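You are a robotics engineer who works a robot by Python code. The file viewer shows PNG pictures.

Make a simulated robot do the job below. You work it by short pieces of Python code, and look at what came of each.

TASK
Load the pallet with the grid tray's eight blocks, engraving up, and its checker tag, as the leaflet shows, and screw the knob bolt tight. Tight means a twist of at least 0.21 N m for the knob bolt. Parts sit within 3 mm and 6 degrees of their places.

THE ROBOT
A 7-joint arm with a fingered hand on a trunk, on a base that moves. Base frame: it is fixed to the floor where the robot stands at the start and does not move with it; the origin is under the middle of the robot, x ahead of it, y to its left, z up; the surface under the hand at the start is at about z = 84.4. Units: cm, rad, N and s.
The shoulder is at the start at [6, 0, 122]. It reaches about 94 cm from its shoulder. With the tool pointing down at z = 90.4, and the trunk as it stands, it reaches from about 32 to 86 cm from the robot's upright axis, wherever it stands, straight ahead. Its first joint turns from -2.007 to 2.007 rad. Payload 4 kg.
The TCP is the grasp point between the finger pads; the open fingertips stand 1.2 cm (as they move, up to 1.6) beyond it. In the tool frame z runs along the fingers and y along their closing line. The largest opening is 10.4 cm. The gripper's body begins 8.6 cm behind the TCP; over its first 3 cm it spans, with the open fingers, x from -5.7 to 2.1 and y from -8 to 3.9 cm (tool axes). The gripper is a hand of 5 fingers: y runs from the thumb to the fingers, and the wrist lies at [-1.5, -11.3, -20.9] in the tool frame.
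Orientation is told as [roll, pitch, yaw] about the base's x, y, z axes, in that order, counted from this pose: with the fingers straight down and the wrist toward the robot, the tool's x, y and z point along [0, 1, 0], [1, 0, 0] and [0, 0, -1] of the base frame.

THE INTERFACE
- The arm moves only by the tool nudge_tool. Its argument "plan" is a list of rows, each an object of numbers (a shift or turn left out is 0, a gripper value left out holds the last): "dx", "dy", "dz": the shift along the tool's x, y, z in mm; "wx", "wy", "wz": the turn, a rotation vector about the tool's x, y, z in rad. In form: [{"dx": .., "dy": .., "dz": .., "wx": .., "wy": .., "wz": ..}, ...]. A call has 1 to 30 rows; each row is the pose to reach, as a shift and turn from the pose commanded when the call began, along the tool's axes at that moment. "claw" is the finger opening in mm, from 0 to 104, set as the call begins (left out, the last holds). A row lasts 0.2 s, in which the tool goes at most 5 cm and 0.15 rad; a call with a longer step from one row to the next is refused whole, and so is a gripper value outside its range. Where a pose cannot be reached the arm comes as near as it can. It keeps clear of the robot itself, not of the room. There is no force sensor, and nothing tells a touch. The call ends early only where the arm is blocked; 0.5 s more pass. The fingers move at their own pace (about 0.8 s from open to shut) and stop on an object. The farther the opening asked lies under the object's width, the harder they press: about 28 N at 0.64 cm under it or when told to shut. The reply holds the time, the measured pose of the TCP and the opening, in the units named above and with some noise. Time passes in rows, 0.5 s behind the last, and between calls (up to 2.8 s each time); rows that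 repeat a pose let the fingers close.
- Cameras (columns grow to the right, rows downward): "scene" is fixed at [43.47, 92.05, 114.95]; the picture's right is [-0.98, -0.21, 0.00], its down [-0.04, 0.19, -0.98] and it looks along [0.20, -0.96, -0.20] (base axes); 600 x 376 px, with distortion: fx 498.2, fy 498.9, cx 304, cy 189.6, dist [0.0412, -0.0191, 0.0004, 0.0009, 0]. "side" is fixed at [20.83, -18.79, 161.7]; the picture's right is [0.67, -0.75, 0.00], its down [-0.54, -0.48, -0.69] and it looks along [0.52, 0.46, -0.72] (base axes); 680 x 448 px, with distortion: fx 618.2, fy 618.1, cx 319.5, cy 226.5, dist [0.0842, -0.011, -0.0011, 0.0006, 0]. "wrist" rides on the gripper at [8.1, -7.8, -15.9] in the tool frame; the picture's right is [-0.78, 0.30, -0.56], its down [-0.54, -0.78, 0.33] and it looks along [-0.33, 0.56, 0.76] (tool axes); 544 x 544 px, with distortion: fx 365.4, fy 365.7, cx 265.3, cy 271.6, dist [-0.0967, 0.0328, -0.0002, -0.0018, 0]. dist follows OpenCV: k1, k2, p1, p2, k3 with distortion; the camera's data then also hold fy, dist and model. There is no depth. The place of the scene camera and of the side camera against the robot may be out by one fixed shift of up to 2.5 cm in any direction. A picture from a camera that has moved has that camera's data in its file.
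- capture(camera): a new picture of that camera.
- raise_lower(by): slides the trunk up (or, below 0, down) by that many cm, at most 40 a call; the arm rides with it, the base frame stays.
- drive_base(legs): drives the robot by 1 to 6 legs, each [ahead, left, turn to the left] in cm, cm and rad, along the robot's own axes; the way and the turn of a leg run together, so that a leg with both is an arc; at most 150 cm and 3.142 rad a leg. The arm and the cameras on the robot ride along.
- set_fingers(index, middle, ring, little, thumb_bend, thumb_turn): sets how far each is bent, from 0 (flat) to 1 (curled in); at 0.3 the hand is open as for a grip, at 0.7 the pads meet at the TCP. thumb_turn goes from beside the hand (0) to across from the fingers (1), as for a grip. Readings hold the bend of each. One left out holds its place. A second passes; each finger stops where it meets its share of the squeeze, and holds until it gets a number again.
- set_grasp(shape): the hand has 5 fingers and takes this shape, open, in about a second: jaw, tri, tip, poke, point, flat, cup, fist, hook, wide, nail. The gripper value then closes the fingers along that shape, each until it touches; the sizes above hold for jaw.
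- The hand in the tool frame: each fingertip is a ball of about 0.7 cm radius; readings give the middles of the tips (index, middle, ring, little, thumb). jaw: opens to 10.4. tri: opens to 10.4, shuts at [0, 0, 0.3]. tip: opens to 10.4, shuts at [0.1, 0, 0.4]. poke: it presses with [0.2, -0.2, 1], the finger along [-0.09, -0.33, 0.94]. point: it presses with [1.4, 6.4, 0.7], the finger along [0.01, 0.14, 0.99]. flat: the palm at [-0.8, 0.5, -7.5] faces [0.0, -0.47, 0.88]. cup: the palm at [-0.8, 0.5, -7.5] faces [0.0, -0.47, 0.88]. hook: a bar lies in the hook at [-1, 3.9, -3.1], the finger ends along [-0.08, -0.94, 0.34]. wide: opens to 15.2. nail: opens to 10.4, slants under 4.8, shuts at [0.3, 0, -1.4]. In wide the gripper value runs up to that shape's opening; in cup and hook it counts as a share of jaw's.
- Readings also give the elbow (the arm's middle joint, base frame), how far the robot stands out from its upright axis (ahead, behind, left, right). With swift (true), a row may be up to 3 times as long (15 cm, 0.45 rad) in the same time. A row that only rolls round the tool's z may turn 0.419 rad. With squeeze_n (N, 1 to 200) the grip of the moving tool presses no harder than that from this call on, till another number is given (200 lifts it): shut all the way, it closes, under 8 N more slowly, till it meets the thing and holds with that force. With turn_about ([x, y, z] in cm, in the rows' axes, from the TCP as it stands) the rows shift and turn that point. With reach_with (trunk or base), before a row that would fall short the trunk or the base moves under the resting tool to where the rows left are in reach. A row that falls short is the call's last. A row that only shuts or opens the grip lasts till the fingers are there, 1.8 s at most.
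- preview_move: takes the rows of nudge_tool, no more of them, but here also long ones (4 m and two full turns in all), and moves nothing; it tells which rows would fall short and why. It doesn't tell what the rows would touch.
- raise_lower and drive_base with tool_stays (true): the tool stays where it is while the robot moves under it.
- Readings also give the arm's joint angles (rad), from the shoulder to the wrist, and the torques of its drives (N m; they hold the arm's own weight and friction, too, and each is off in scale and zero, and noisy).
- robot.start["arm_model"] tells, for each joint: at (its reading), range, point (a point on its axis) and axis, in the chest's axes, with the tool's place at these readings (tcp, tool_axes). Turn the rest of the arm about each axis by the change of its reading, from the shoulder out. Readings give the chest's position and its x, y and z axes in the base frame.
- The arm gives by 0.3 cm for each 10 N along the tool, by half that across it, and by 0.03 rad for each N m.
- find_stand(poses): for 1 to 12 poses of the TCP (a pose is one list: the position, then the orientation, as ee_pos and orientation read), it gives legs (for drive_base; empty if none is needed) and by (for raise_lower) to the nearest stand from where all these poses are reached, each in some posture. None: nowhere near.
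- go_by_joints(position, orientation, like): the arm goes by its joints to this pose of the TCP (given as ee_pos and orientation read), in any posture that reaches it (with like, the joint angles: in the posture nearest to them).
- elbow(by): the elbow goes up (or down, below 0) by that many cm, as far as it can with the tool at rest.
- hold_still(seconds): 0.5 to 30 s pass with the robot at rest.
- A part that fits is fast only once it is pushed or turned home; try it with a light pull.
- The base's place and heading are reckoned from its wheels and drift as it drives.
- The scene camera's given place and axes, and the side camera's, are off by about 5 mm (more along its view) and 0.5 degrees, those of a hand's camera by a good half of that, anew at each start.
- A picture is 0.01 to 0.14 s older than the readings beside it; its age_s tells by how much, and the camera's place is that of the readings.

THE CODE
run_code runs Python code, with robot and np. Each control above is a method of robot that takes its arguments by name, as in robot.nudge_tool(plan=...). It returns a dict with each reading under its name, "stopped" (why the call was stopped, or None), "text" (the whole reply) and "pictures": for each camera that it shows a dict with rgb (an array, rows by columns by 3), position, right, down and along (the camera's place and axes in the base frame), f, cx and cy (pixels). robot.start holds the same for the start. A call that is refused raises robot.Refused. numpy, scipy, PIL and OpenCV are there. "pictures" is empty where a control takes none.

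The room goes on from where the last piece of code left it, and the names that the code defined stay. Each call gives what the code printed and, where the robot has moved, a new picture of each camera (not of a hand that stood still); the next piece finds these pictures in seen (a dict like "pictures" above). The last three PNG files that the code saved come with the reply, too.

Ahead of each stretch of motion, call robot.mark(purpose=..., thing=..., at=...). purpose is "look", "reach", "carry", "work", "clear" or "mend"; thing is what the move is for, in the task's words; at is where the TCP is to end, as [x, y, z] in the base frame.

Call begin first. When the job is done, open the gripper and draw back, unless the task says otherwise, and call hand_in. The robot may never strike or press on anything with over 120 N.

Request:
begin()

```text
The code runs in /workdir/runs/start0.
time: 0.0
ee_pos: [50.48, 14.58, 117.06]
orientation: [0.001, 0.0, -0.001]
width: 10.36
shape: jaw
bend: [0.3, 0.3, 0.3, 0.3, 0.3, 0.97]
fingertips: [[0.66, 5.87, 0.33], [-1.05, 5.96, 0.41], [-2.83, 5.92, -0.01], [-4.22, 5.7, -1.91], [-0.02, -5.92, 0.26]]
joint angles: [-0.45, 0.168, -0.086, 1.96, -0.487, 0.45, 0.75]
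joint torques: [1.82, -11.06, -0.44, -6.8, -0.48, -0.56, 0.09]
elbow: [11.44, 2.72, 156.63]
trunk travel left (down, up): [-80.0, 19.0]
robot x, y, heading: [0.13, 0.19, -0.001]
stands out: [58.2, 27.6, 27.6, 27.6]
chest position: [0.04, 0.16, 121.88]
chest axes: [[1.0, 0.0, -0.001], [0.0, 1.0, -0.001], [0.001, 0.001, 1.0]]
at 0 s; pictures: scene, wrist, side
```

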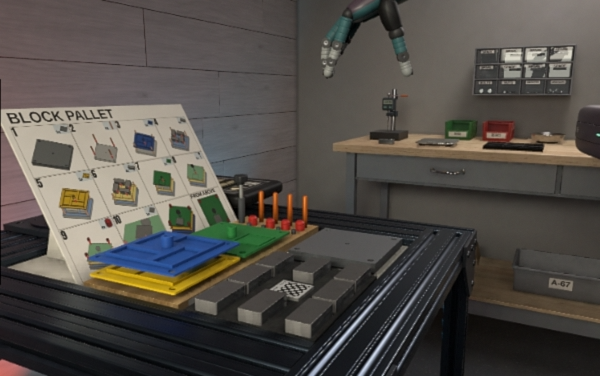

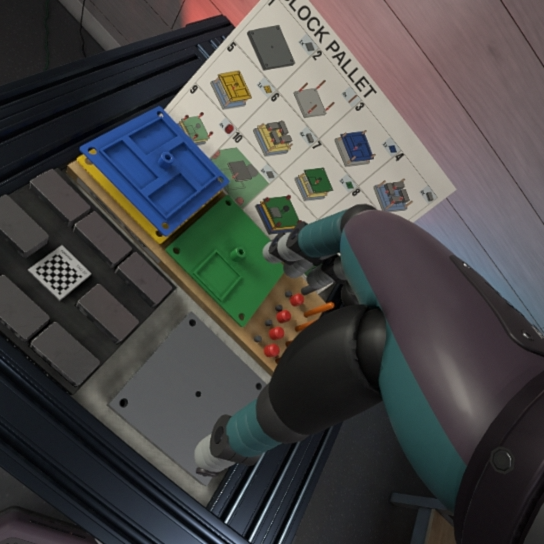

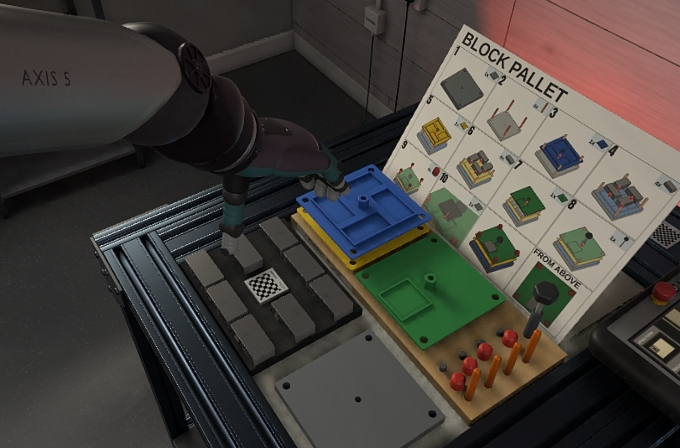

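```python
import cv2, os, json
from PIL import Image
print(os.getcwd())
print(robot.start.keys())
print(robot.start['arm_model'])
P0=robot.start['pictures']
for k,v in P0.items():
    print(k,{a:b for a,b in v.items() if a!='rgb'})
    Image.fromarray(v['rgb']).save(f's_{k}.png')
def crop(img,x0,y0,x1,y1,s,name):
    c=img[y0:y1,x0:x1]
    c=cv2.resize(c,None,fx=s,fy=s,interpolation=cv2.INTER_CUBIC)
    Image.fromarray(c).save(name)
crop(P0['side']['rgb'],380,10,680,340,4,'a.png')
crop(P0['scene']['rgb'],0,90,300,300,4,'b.png')
crop(P0['wrist']['rgb'],150,0,470,260,4,'c.png')
```

```text
/workdir/runs/start0
dict_keys(['stopped', 'text', 'time', 'ee_pos', 'orientation', 'width', 'shape', 'bend', 'fingertips', 'joint angles', 'joint torques', 'elbow', 'trunk travel left (down, up)', 'robot x, y, heading', 'stands out', 'chest position', 'chest axes', 'pictures', 'arm_model'])
{'at': [-0.44977, 0.16685, -0.08517, 1.96053, -0.4873, 0.45012, 0.75032], 'range': [[-1.95477, 1.95477], [-0.31416, 2.70526], [-2.56563, 2.56563], [0.03491, 2.6529], [-2.86234, 2.86234], [-2.00713, 2.00713], [-3.00197, 3.00197]], 'point': [[5.89, -0.11, -9.98], [5.88, -0.12, 0.02], [7.44, 0.63, 10.37], [11.08, 2.37, 34.54], [20.0, 5.7, 28.64], [38.96, 12.78, 16.1], [43.17, 12.79, 10.52]], 'axis': [[0.001, 0.001, -1.0], [-0.4348, 0.9005, 0.0005], [0.1486, 0.0712, 0.9863], [-0.3577, 0.9337, -0.0135], [0.7963, 0.2974, -0.5267], [-0.5444, 0.7318, -0.4099], [0.6024, 0.001, -0.7982]], 'slides': [False, False, False, False, False, False, False], 'tcp': [50.32, 14.31, -4.81], 'tool_axes': [[-0.0002, 1.0, 0.0012], [1.0, 0.0002, 0.0007], [0.0007, 0.0012, -1.0]]}
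scene {'position': array([ 43.47,  92.05, 114.95]), 'right': array([-0.9785, -0.2065,  0.    ]), 'down': array([-0.0406,  0.1924, -0.9805]), 'along': array([ 0.2024, -0.9594, -0.1966]), 'f': 498.2, 'cx': 304.0, 'cy': 189.6, 'fy': 498.9, 'dist': array([ 0.0412, -0.0191,  0.0004,  0.0009,  0.    ]), 'model': 'radial', 'age_s': 0.053}
wrist {'position': array([ 42.66,  22.66, 132.96]), 'right': array([ 0.2961, -0.7756,  0.5575]), 'down': array([-0.7771, -0.535 , -0.3314]), 'along': array([ 0.5552, -0.3352, -0.7612]), 'f': 365.4, 'cx': 265.3, 'cy': 271.6, 'fy': 365.7, 'dist': array([-0.0967,  0.0328, -0.0002, -0.0018,  0.    ]), 'model': 'radial', 'age_s': 0.035}
side {'position': array([ 20.83, -18.79, 161.7 ]), 'right': array([ 0.6652, -0.7467,  0.    ]), 'down': array([-0.5369, -0.4783, -0.6949]), 'along': array([ 0.5189,  0.4623, -0.7191]), 'f': 618.2, 'cx': 319.5, 'cy': 226.5, 'fy': 618.1, 'dist': array([ 0.0842, -0.011 , -0.0011,  0.0006,  0.    ]), 'model': 'radial', 'age_s': 0.052}
at 0 s; pictures: a.png, b.png, c.png
```

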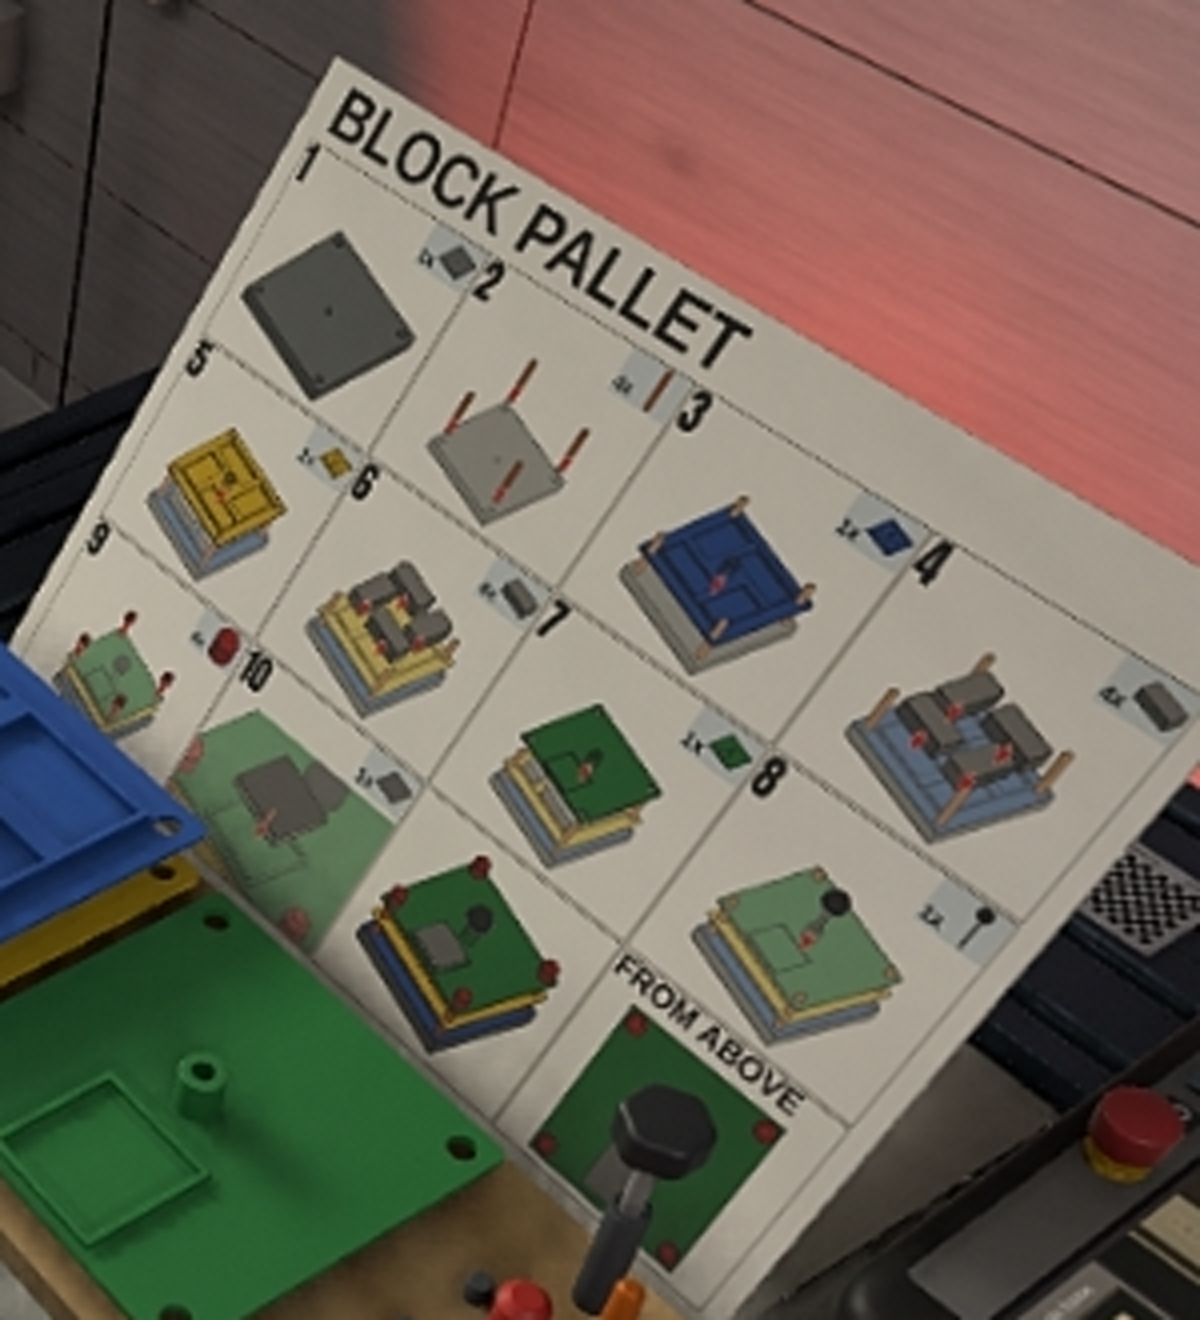

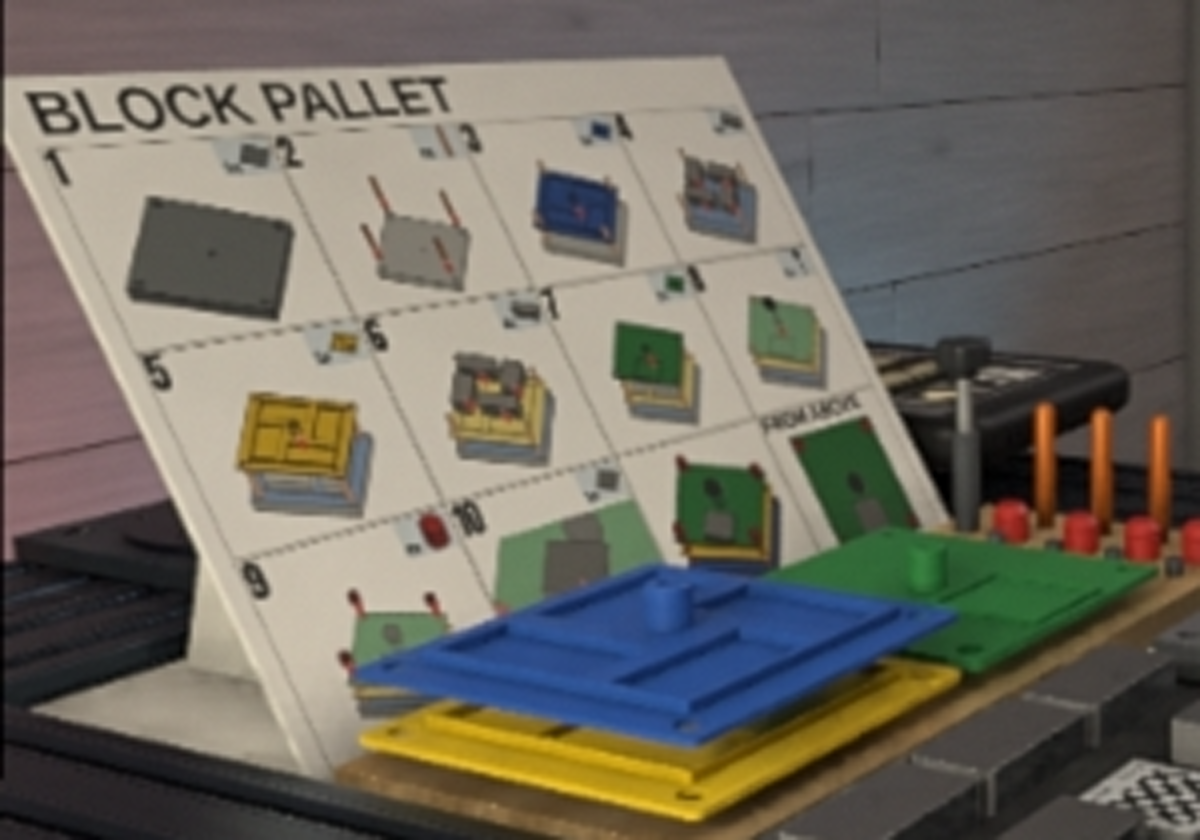

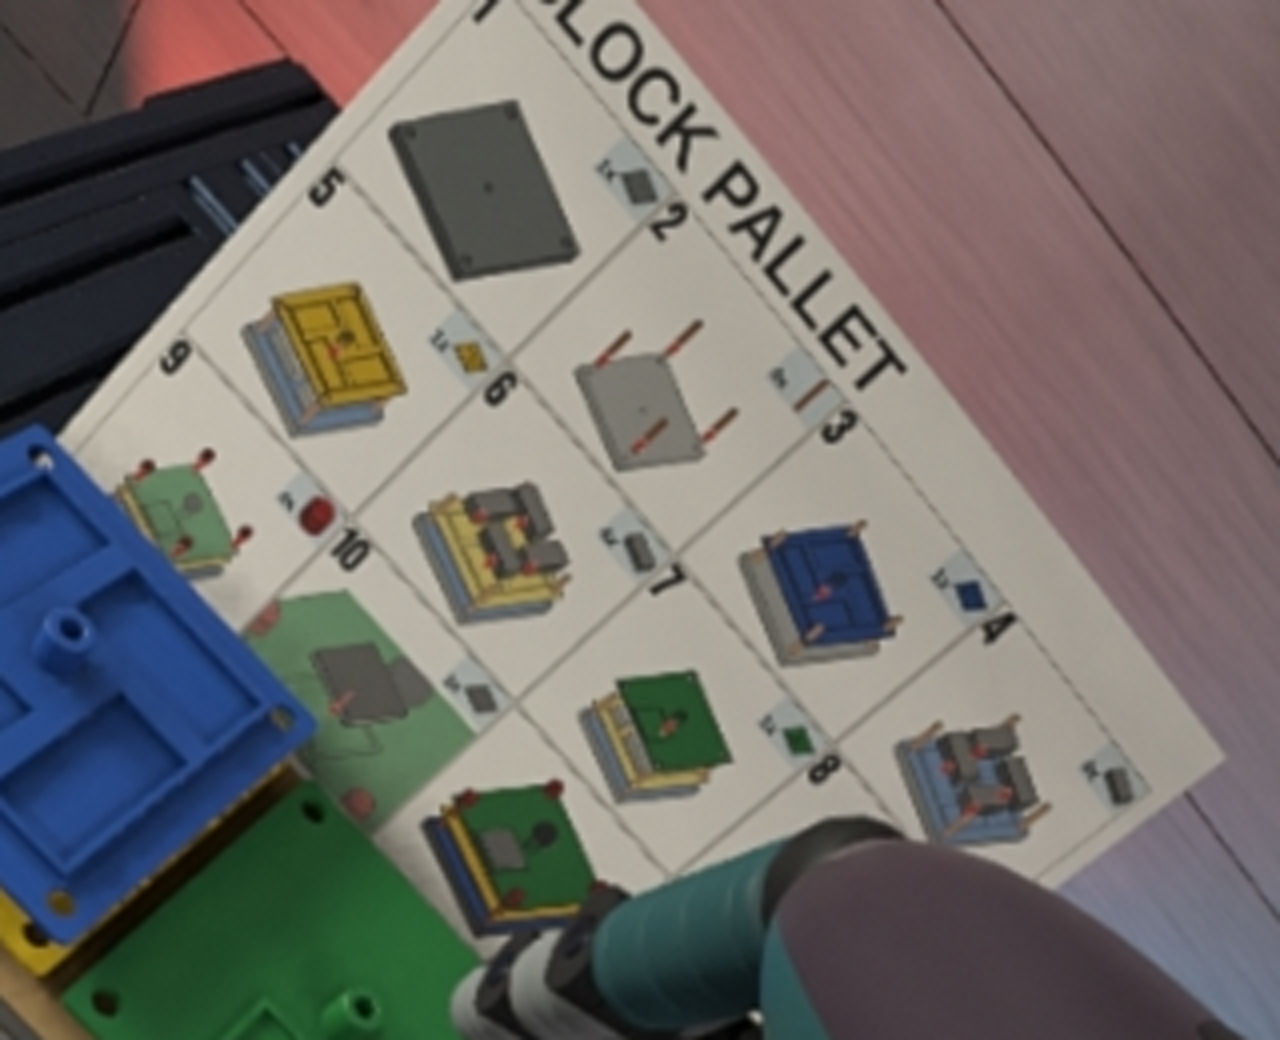

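```python
def avgcap(cam,n=8):
    ims=[];
    for i in range(n):
        r=robot.capture(camera=cam)
        p=r['pictures'][cam]
        ims.append(p['rgb'].astype(np.float32))
    p=dict(p); p['rgb']=np.clip(np.mean(ims,0)+0.5,0,255).astype(np.uint8); p['f32']=np.mean(ims,0)
    return p
A0={c:avgcap(c) for c in ['scene','side','wrist']}
r=robot.capture(camera='side'); print(r['text'])
def crop(img,x0,y0,x1,y1,s,name,gam=1.0,grid=0):
    c=img[y0:y1,x0:x1].astype(np.float32)
    c=255*(np.clip(c,0,255)/255)**gam
    c=np.clip(cv2.resize(c,None,fx=s,fy=s,interpolation=cv2.INTER_CUBIC),0,255).astype(np.uint8).copy()
    if grid:
        for x in range((x0//grid+1)*grid,x1,grid):
            X=int((x-x0+0.5)*s); cv2.line(c,(X,0),(X,8),(255,255,0),1); cv2.putText(c,str(x),(X-12,20),0,0.4,(255,255,0),1)
        for y in range((y0//grid+1)*grid,y1,grid):
            Y=int((y-y0+0.5)*s); cv2.line(c,(0,Y),(8,Y),(255,255,0),1); cv2.putText(c,str(y),(10,Y+4),0,0.4,(255,255,0),1)
    Image.fromarray(c).save(name)
crop(A0['side']['f32'],170,200,400,400,6,'a.png',0.7,20)
crop(A0['side']['f32'],400,260,600,448,6,'b.png',0.7,20)
crop(A0['wrist']['f32'],0,150,280,500,4,'c.png',0.7,20)
```

```text
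taken
at 0 s; pictures: a.png, b.png, c.png
```

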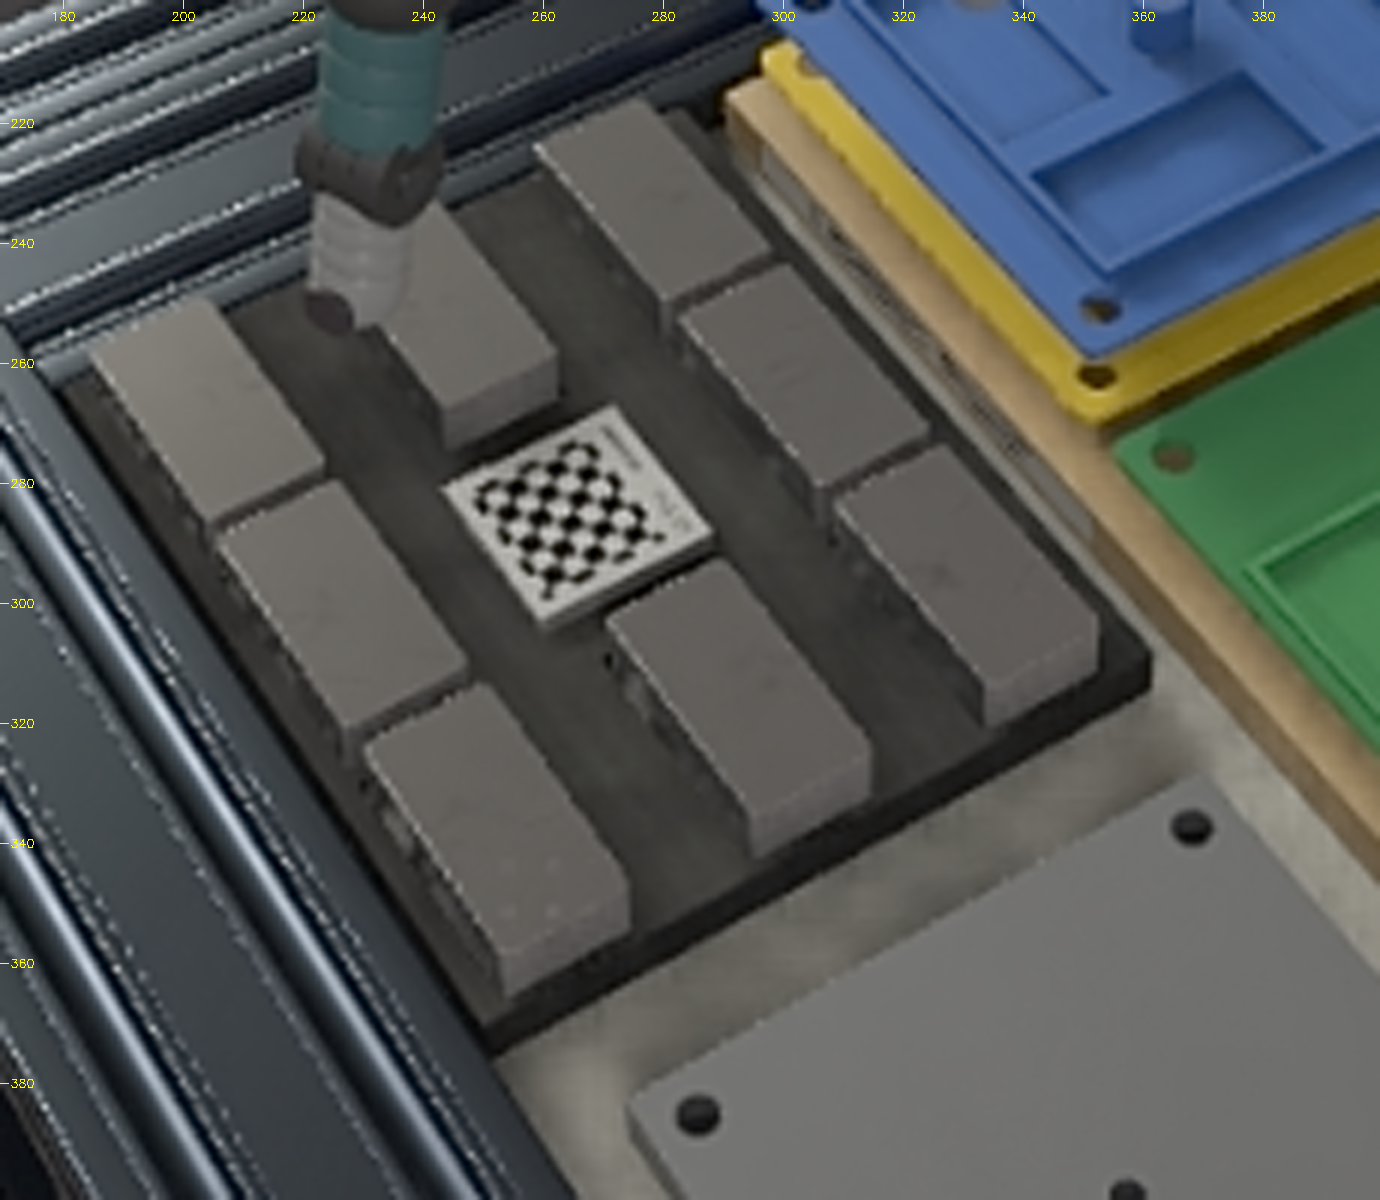

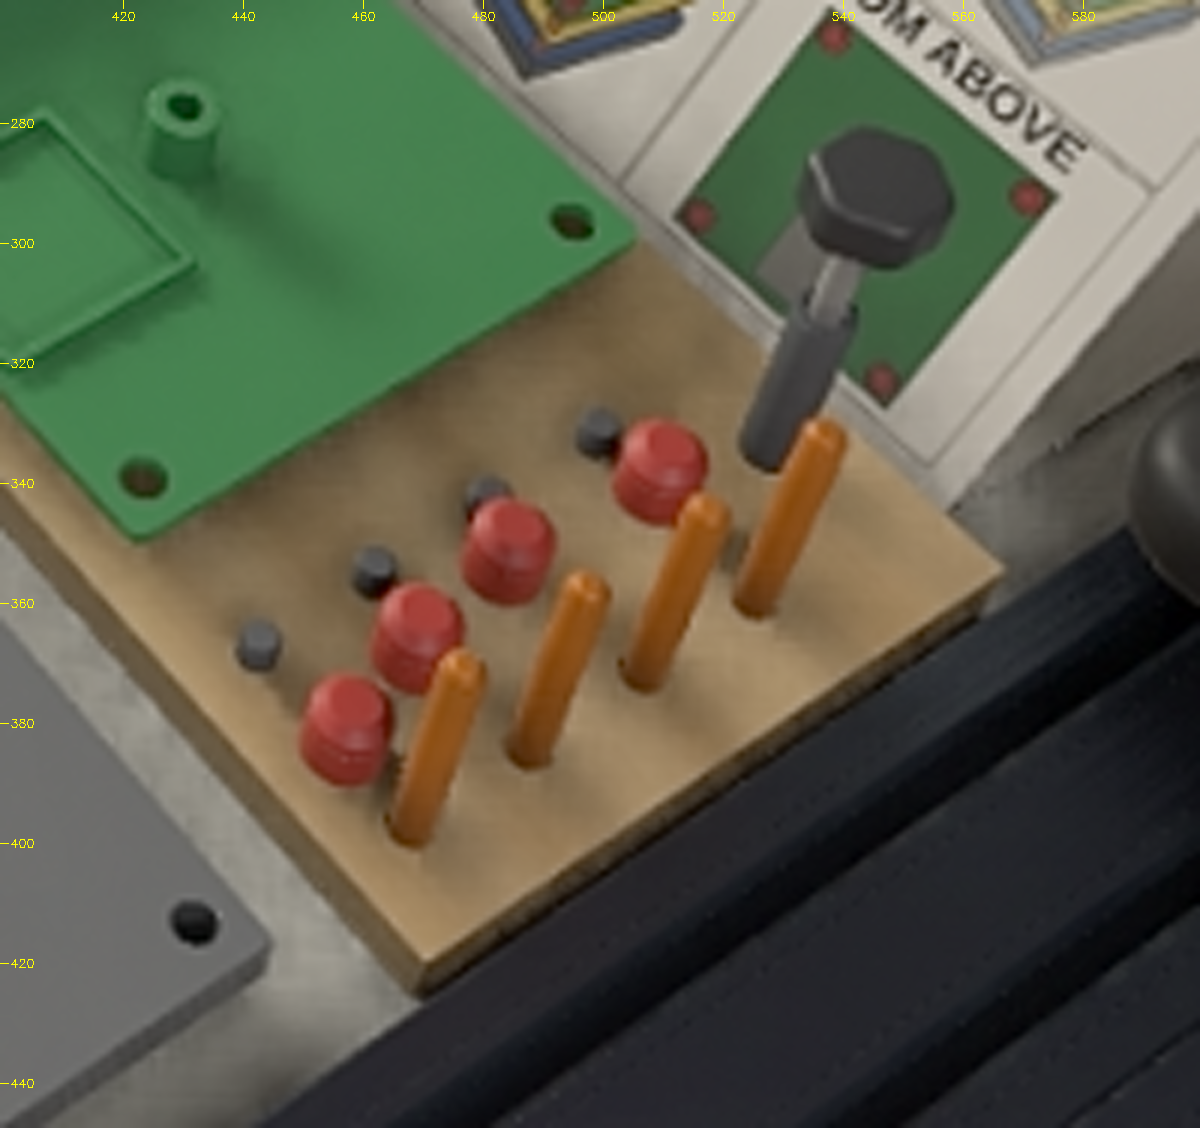

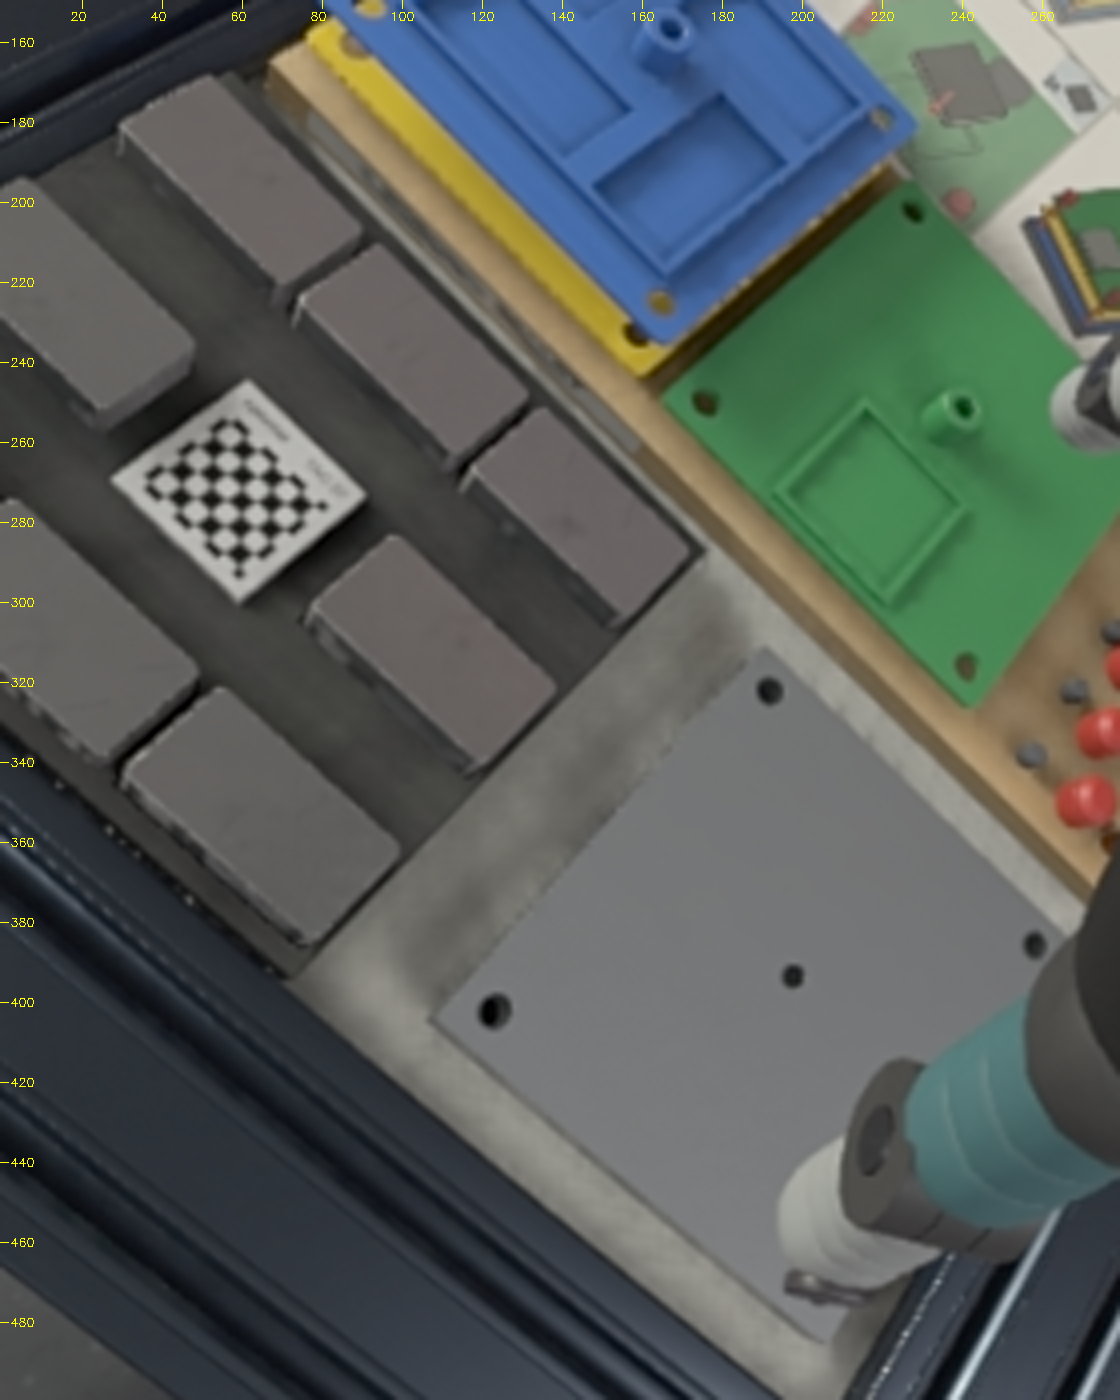

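```python
crop(A0['scene']['f32'],180,215,420,345,6,'a.png',0.7,20)
crop(A0['scene']['f32'],70,160,330,320,5,'b.png',0.7,20)
crop(A0['side']['f32'],260,150,520,448,4,'c.png',0.7,20)
```

```text
at 0 s; pictures: a.png, b.png, c.png
```

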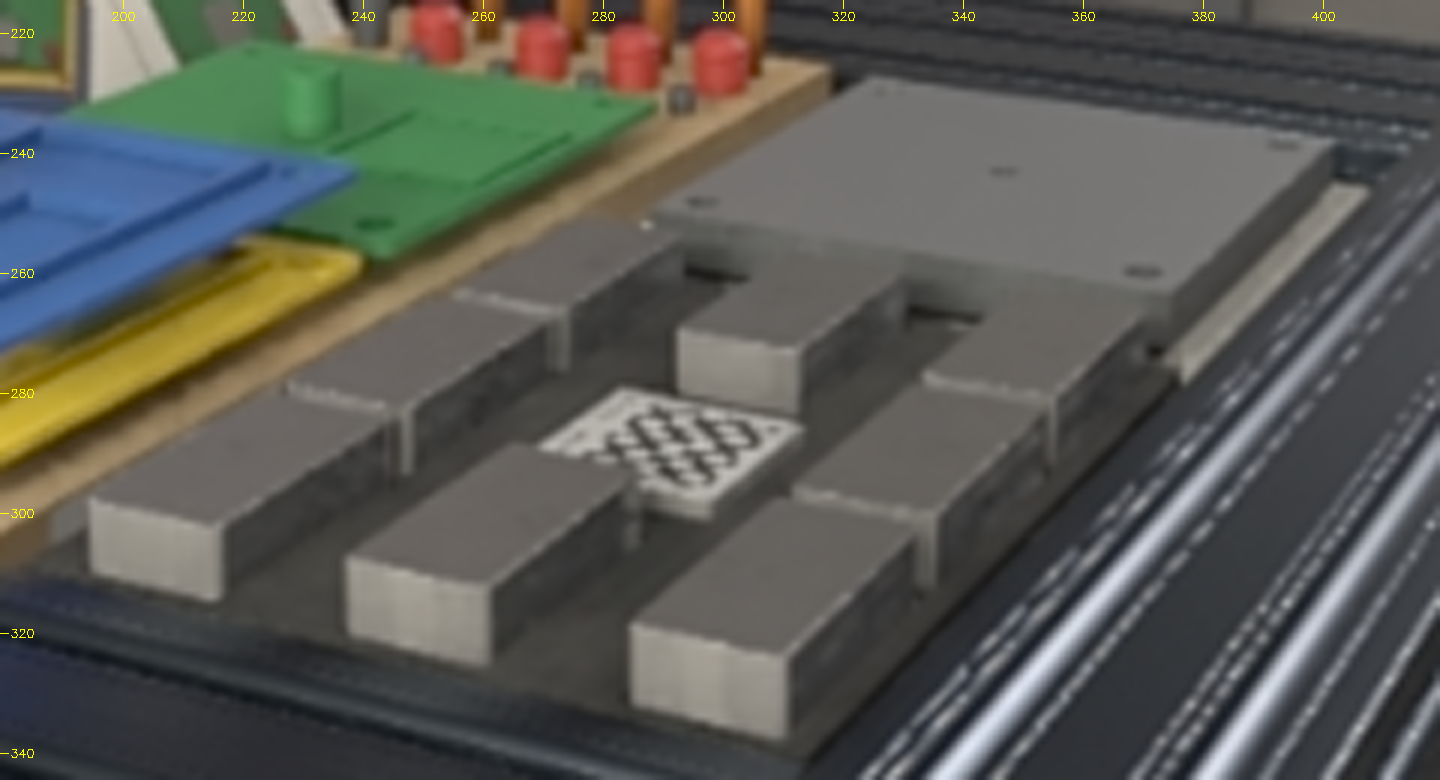

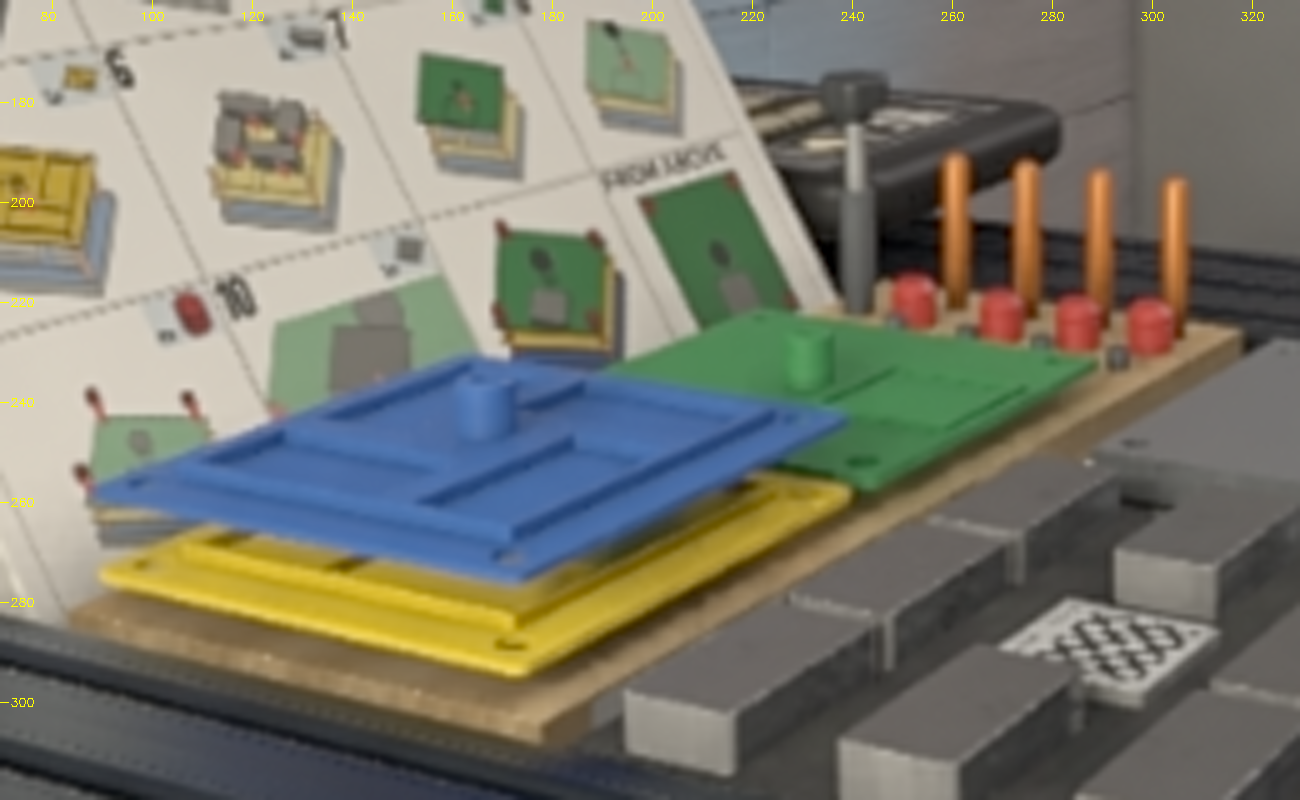

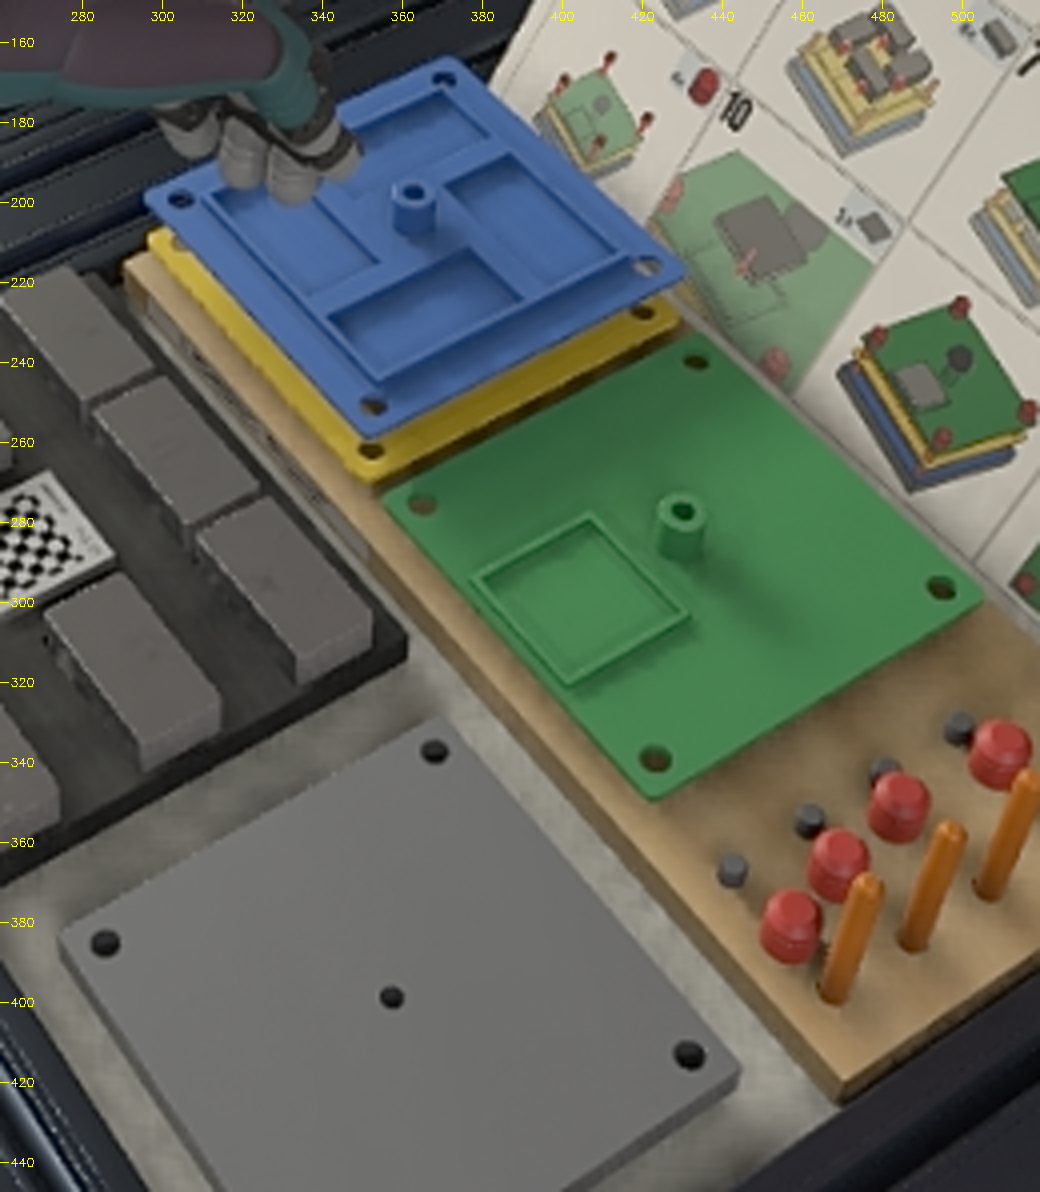

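```python
from scipy.spatial.transform import Rotation as Rot
from scipy.optimize import least_squares
np.set_printoptions(precision=3,suppress=True,linewidth=160)
def camR(p): 
    M=np.array([p['right'],p['down'],p['along']],float).T
    u,s,vt=np.linalg.svd(M); return u@vt
def mkcam(p): return dict(C=np.array(p['position'],float),R=camR(p),f=p['f'],fy=p['fy'],cx=p['cx'],cy=p['cy'],dist=np.array(p['dist'],float))
def proj(c,X):
    X=np.asarray(X,float); q=(X-c['C'])@c['R']
    x=q[...,0]/q[...,2]; y=q[...,1]/q[...,2]
    k1,k2,p1,p2,k3=c['dist']; r2=x*x+y*y; d=1+k1*r2+k2*r2*r2+k3*r2**3
    xd=x*d+2*p1*x*y+p2*(r2+2*x*x); yd=y*d+p1*(r2+2*y*y)+2*p2*x*y
    return np.stack([c['f']*xd+c['cx'],c['fy']*yd+c['cy']],-1)
def ray(c,uv):
    K=np.array([[c['f'],0,c['cx']],[0,c['fy'],c['cy']],[0,0,1]])
    n=cv2.undistortPointsIter(np.array(uv,float).reshape(-1,1,2),K,c['dist'],None,None,(3,50,1e-9)).reshape(-1,2)
    d=np.c_[n,np.ones(len(n))]@c['R'].T
    d/=np.linalg.norm(d,axis=1)[:,None]
    return d[0] if np.ndim(uv)==1 else d
def onz(c,uv,z):
    d=ray(c,uv); t=(z-c['C'][2])/d[...,2]
    return c['C']+d*np.asarray(t)[...,None]
def tri(obs):
    A=np.zeros((3,3));b=np.zeros(3)
    for c,uv in obs:
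        d=ray(c,uv); M=np.eye(3)-np.outer(d,d); A+=M; b+=M@c['C']
    X=np.linalg.solve(A,b)
    X=least_squares(lambda X:np.concatenate([proj(c,X)-uv for c,uv in obs]),X).x
    return X,[np.round(proj(c,X)-uv,1) for c,uv in obs]
def U(x0,y0,s): return lambda X,Y:np.array([X/s+x0-0.5,Y/s+y0-0.5])
sd=U(260,150,4); wr=U(0,150,4); sc=U(180,215,6); sc2=U(70,160,5); sd2=U(170,200,6); sd3=U(400,260,6); wr2=U(150,0,4)
OBS={
'hA':dict(side=sd(434,751),wrist=wr(769,690),scene=sc(701,202)),
'hB':dict(side=sd(105,943),wrist=wr(494,1011),scene=sc(1143,271)),
'hM':dict(side=sd(391,997),wrist=wr(793,976),scene=sc(1003,171)),
'hC':dict(side=sd(689,1055),wrist=wr(1034,945),scene=sc(881,92)),
'g_mp':dict(side=sd(422,503),wrist=wr(705,402),scene=sc(374,223)),
'g_pp':dict(side=sd(696,361),wrist=wr(912,210)),
'g_pm':dict(side=sd(941,588),scene=sc(252,51)),
'g_mm':dict(side=sd(655,758),wrist=wr(965,665),scene=sc(603,102)),
'g_boss':dict(side=sd(682,511),wrist=wr(962,407),scene=sc(312,69)),
'b_mp':dict(side=sd(181,199),wrist=wr(371,5),scene=sc2(511,557)),
'b_pp':dict(side=sd(443,79),wrist=wr2(38,456),scene=sc2(141,483)),
'b_pm':dict(side=sd(648,264),wrist=wr(880,119)),
'b_mm':dict(side=sd(373,405),wrist=wr(660,301),scene=sc(286,172)),
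'b_boss':dict(side=sd(413,192),wrist=wr(671,30),scene=sc2(487,381)),
'y_mm':dict(side=sd(371,450),wrist=wr(637,333)),
't_pp':dict(side=sd2(612,405),wrist=wr(248,380)),
't_pm':dict(side=sd2(713,529),wrist=wr(366,495),scene=sc(622,387)),
't_mm':dict(side=sd2(542,620),wrist=wr(240,601),scene=sc(803,428)),
't_mp':dict(side=sd2(442,487),wrist=wr(110,480),scene=sc(700,503)),
'p0':dict(side=sd3(463,660),scene=sc2(1175,181)),
'p1':dict(side=sd3(586,583),scene=sc2(1099,172)),
'p2':dict(side=sd3(706,503),scene=sc2(1027,162)),
'p3':dict(side=sd3(824,431),scene=sc2(956,155)),
'c0':dict(side=sd3(352,702),scene=sc2(1151,303)),
'c1':dict(side=sd3(421,611),scene=sc2(1079,299)),
'c2':dict(side=sd3(513,526),scene=sc2(1002,293)),
'c3':dict(side=sd3(664,446),scene=sc2(914,277)),
'knob':dict(side=sd3(881,178),scene=sc2(854,76)),
'L_tl':dict(side=U(380,10,4)(336,57),scene=U(0,90,4)(2,78)),
'L_tr':dict(wrist=wr2(1224,757),scene=U(0,90,4)(722,57)),
'L1':dict(side=U(380,10,4)(328,311),scene=U(0,90,4)(212,253),wrist=wr2(489,187)),
}
del OBS['L_tl']
C0={k:mkcam(A0[k]) for k in A0}
for k,o in OBS.items():
    X,e=tri([(C0[c],uv) for c,uv in o.items()]); print(k,X,e)
```

```text
hA [62.364  9.652 87.158] [array([-3.6,  0.8]), array([ 3.8, -0.9]), array([-0.7,  1.5])]
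hB [49.154 13.17  87.261] [array([-3.8,  0.2]), array([ 3.1, -0.3]), array([-0.9,  1.3])]
hM [54.072  4.798 87.088] [array([-3.5,  0.4]), array([ 3.8, -0.5]), array([-0.9,  1.8])]
hC [59.116 -3.637 86.797] [array([-2.8,  0.6]), array([ 4., -1.]), array([-0.3,  2.3])]
g_mp [70.064 16.555 88.293] [array([-3.9,  1.4]), array([ 4. , -1.3]), array([-0.5,  1.3])]
g_pp [84.662 13.259 86.563] [array([-1.3,  2.6]), array([ 1.6, -2.5])]
g_pm [80.193 -0.539 88.363] [array([-0. ,  0.1]), array([-0.1, -0.1])]
g_mm [66.903  3.388 87.966] [array([-3.4,  0.7]), array([ 4.6, -1.1]), array([-0.2,  2.4])]
g_boss [75.011  8.242 90.076] [array([-3.7,  1.4]), array([ 4.6, -0.9]), array([-1.2,  1.7])]
b_mp [74.261 32.877 90.747] [array([-3.5,  2.6]), array([ 3.1, -2.4]), array([0.2, 0.7])]
b_pp [87.559 29.611 90.711] [array([-3.5,  2. ]), array([ 4.2, -2.4]), array([0.3, 1.5])]
b_pm [85.572 16.691 89.034] [array([-1.5,  3.5]), array([ 2. , -3.2])]
b_mm [71.101 19.902 90.625] [array([-3.7,  1.1]), array([ 4.1, -2.1]), array([0.8, 2. ])]
b_boss [79.138 24.667 92.94 ] [array([-4. ,  2.3]), array([ 3.9, -1.8]), array([-0.5,  1. ])]
y_mm [71.714 20.033 86.938] [array([-2.1,  2.7]), array([ 1.9, -2.5])]
t_pp [62.557 29.182 86.676] [array([-3. ,  2.4]), array([ 2. , -2.1])]
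t_pm [61.018 24.197 87.319] [array([-4.1,  1.5]), array([ 3. , -1.4]), array([-0.4,  0.5])]
t_mm [56.228 25.444 87.196] [array([-3.9,  1.5]), array([ 2.5, -1.3]), array([-0.5,  0.2])]
t_mp [57.501 30.308 87.227] [array([-3.4,  1.6]), array([ 2.4, -2. ]), array([0.6, 0.4])]
p0 [64.303 -6.067 93.715] [array([-0.4,  0.7]), array([-1.1, -0.7])]
p1 [67.656 -6.987 93.709] [array([-0.3,  0.5]), array([-0.7, -0.5])]
p2 [71.008 -7.872 93.822] [array([-0.2,  0.5]), array([-0.7, -0.5])]
p3 [74.392 -8.818 93.776] [array([-0.2,  0.4]), array([-0.5, -0.4])]
c0 [64.804 -3.948 89.019] [array([-0.4,  0.6]), array([-0.9, -0.6])]
c1 [67.773 -3.847 89.041] [array([-0.3,  0.5]), array([-0.7, -0.5])]
c2 [71.109 -4.193 89.011] [array([-0.2,  0.4]), array([-0.6, -0.4])]
c3 [75.305 -5.629 89.077] [array([-0.1,  0.2]), array([-0.3, -0.2])]
knob [78.319 -7.101 97.386] [array([-0.2,  0.5]), array([-0.6, -0.5])]
L_tr [ 93.607 -12.846 111.385] [array([ 0.8, -1.3]), array([1.2, 1.9])]
L1 [ 99.917  21.702 104.529] [array([-3.6,  2.6]), array([-1. ,  2.1]), array([ 5.4, -1.8])]
at 0 s; pictures: none, as the robot has not moved
```

```python
R0=np.array([[0,1,0],[1,0,0],[0,0,-1]],float).T
def Rof(o): return Rot.from_euler('xyz',o).as_matrix()@R0
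def oof(R): return Rot.from_matrix(R@R0.T).as_euler('xyz')
S=robot.start
def tipsW(r): return np.array(r['ee_pos'])+np.array(r['fingertips'])@Rof(r['orientation']).T
def show(p,c,box,s,name,pts=(),lines=(),circ=(),gam=0.7,grid=20,ret=False):
    x0,y0,x1,y1=[int(v) for v in box]
    img=p['f32'] if 'f32' in p else p['rgb']
    H,W=img.shape[:2]; x0=max(x0,0);y0=max(y0,0);x1=min(x1,W);y1=min(y1,H)
    im=img[y0:y1,x0:x1].astype(np.float32); im=255*(np.clip(im,0,255)/255)**gam
    im=np.clip(cv2.resize(im,None,fx=s,fy=s,interpolation=cv2.INTER_CUBIC),0,255).astype(np.uint8).copy()
    T=lambda uv:(np.asarray(uv)-[x0,y0]+0.5)*s-0.5
    I=lambda q:tuple(int(v) for v in np.round(np.clip(q,-5000,5000)*16))
    for X in pts:
        q=T(proj(c,X)); cv2.line(im,I(q-[6,0]),I(q+[6,0]),(255,0,255),1,cv2.LINE_AA,4); cv2.line(im,I(q-[0,6]),I(q+[0,6]),(255,0,255),1,cv2.LINE_AA,4)
    for L in lines:
        q=T(proj(c,np.array(L)))
        for a,b in zip(q[:-1],q[1:]): cv2.line(im,I(a),I(b),(0,255,255),1,cv2.LINE_AA,4)
    for X,r_ in circ:
        q=T(proj(c,X)); rr=r_*c['f']/((np.array(X)-c['C'])@c['R'][:,2])*s
        cv2.circle(im,I(q),int(rr*16),(255,255,0),1,cv2.LINE_AA,4)
    if grid:
        for x in range((x0//grid+1)*grid,x1,grid):
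            X=int((x-x0+0.5)*s); cv2.line(im,(X,0),(X,8),(255,255,0),1); cv2.putText(im,str(x),(X-12,20),0,0.4,(255,255,0),1)
        for y in range((y0//grid+1)*grid,y1,grid):
            Y=int((y-y0+0.5)*s); cv2.line(im,(0,Y),(8,Y),(255,255,0),1); cv2.putText(im,str(y),(10,Y+4),0,0.4,(255,255,0),1)
    if name: Image.fromarray(im).save(name)
    if ret: return im
tw=tipsW(S); print(tw)
show(A0['scene'],C0['scene'],(300,10,430,100),8,'a.png',circ=[(t,0.7) for t in tw])
show(A0['side'],C0['side'],(200,130,380,280),6,'b.png',circ=[(t,0.7) for t in tw])
show(A0['wrist'],C0['wrist'],(170,200,400,500),4,'c.png',circ=[(t,0.7) for t in tw])
```

```text
[[ 56.351  15.234 116.731]
 [ 56.439  13.524 116.649]
 [ 56.397  11.744 117.067]
 [ 56.176  10.352 118.966]
 [ 44.56   14.566 116.8  ]]
at 0 s; pictures: a.png, b.png, c.png
```

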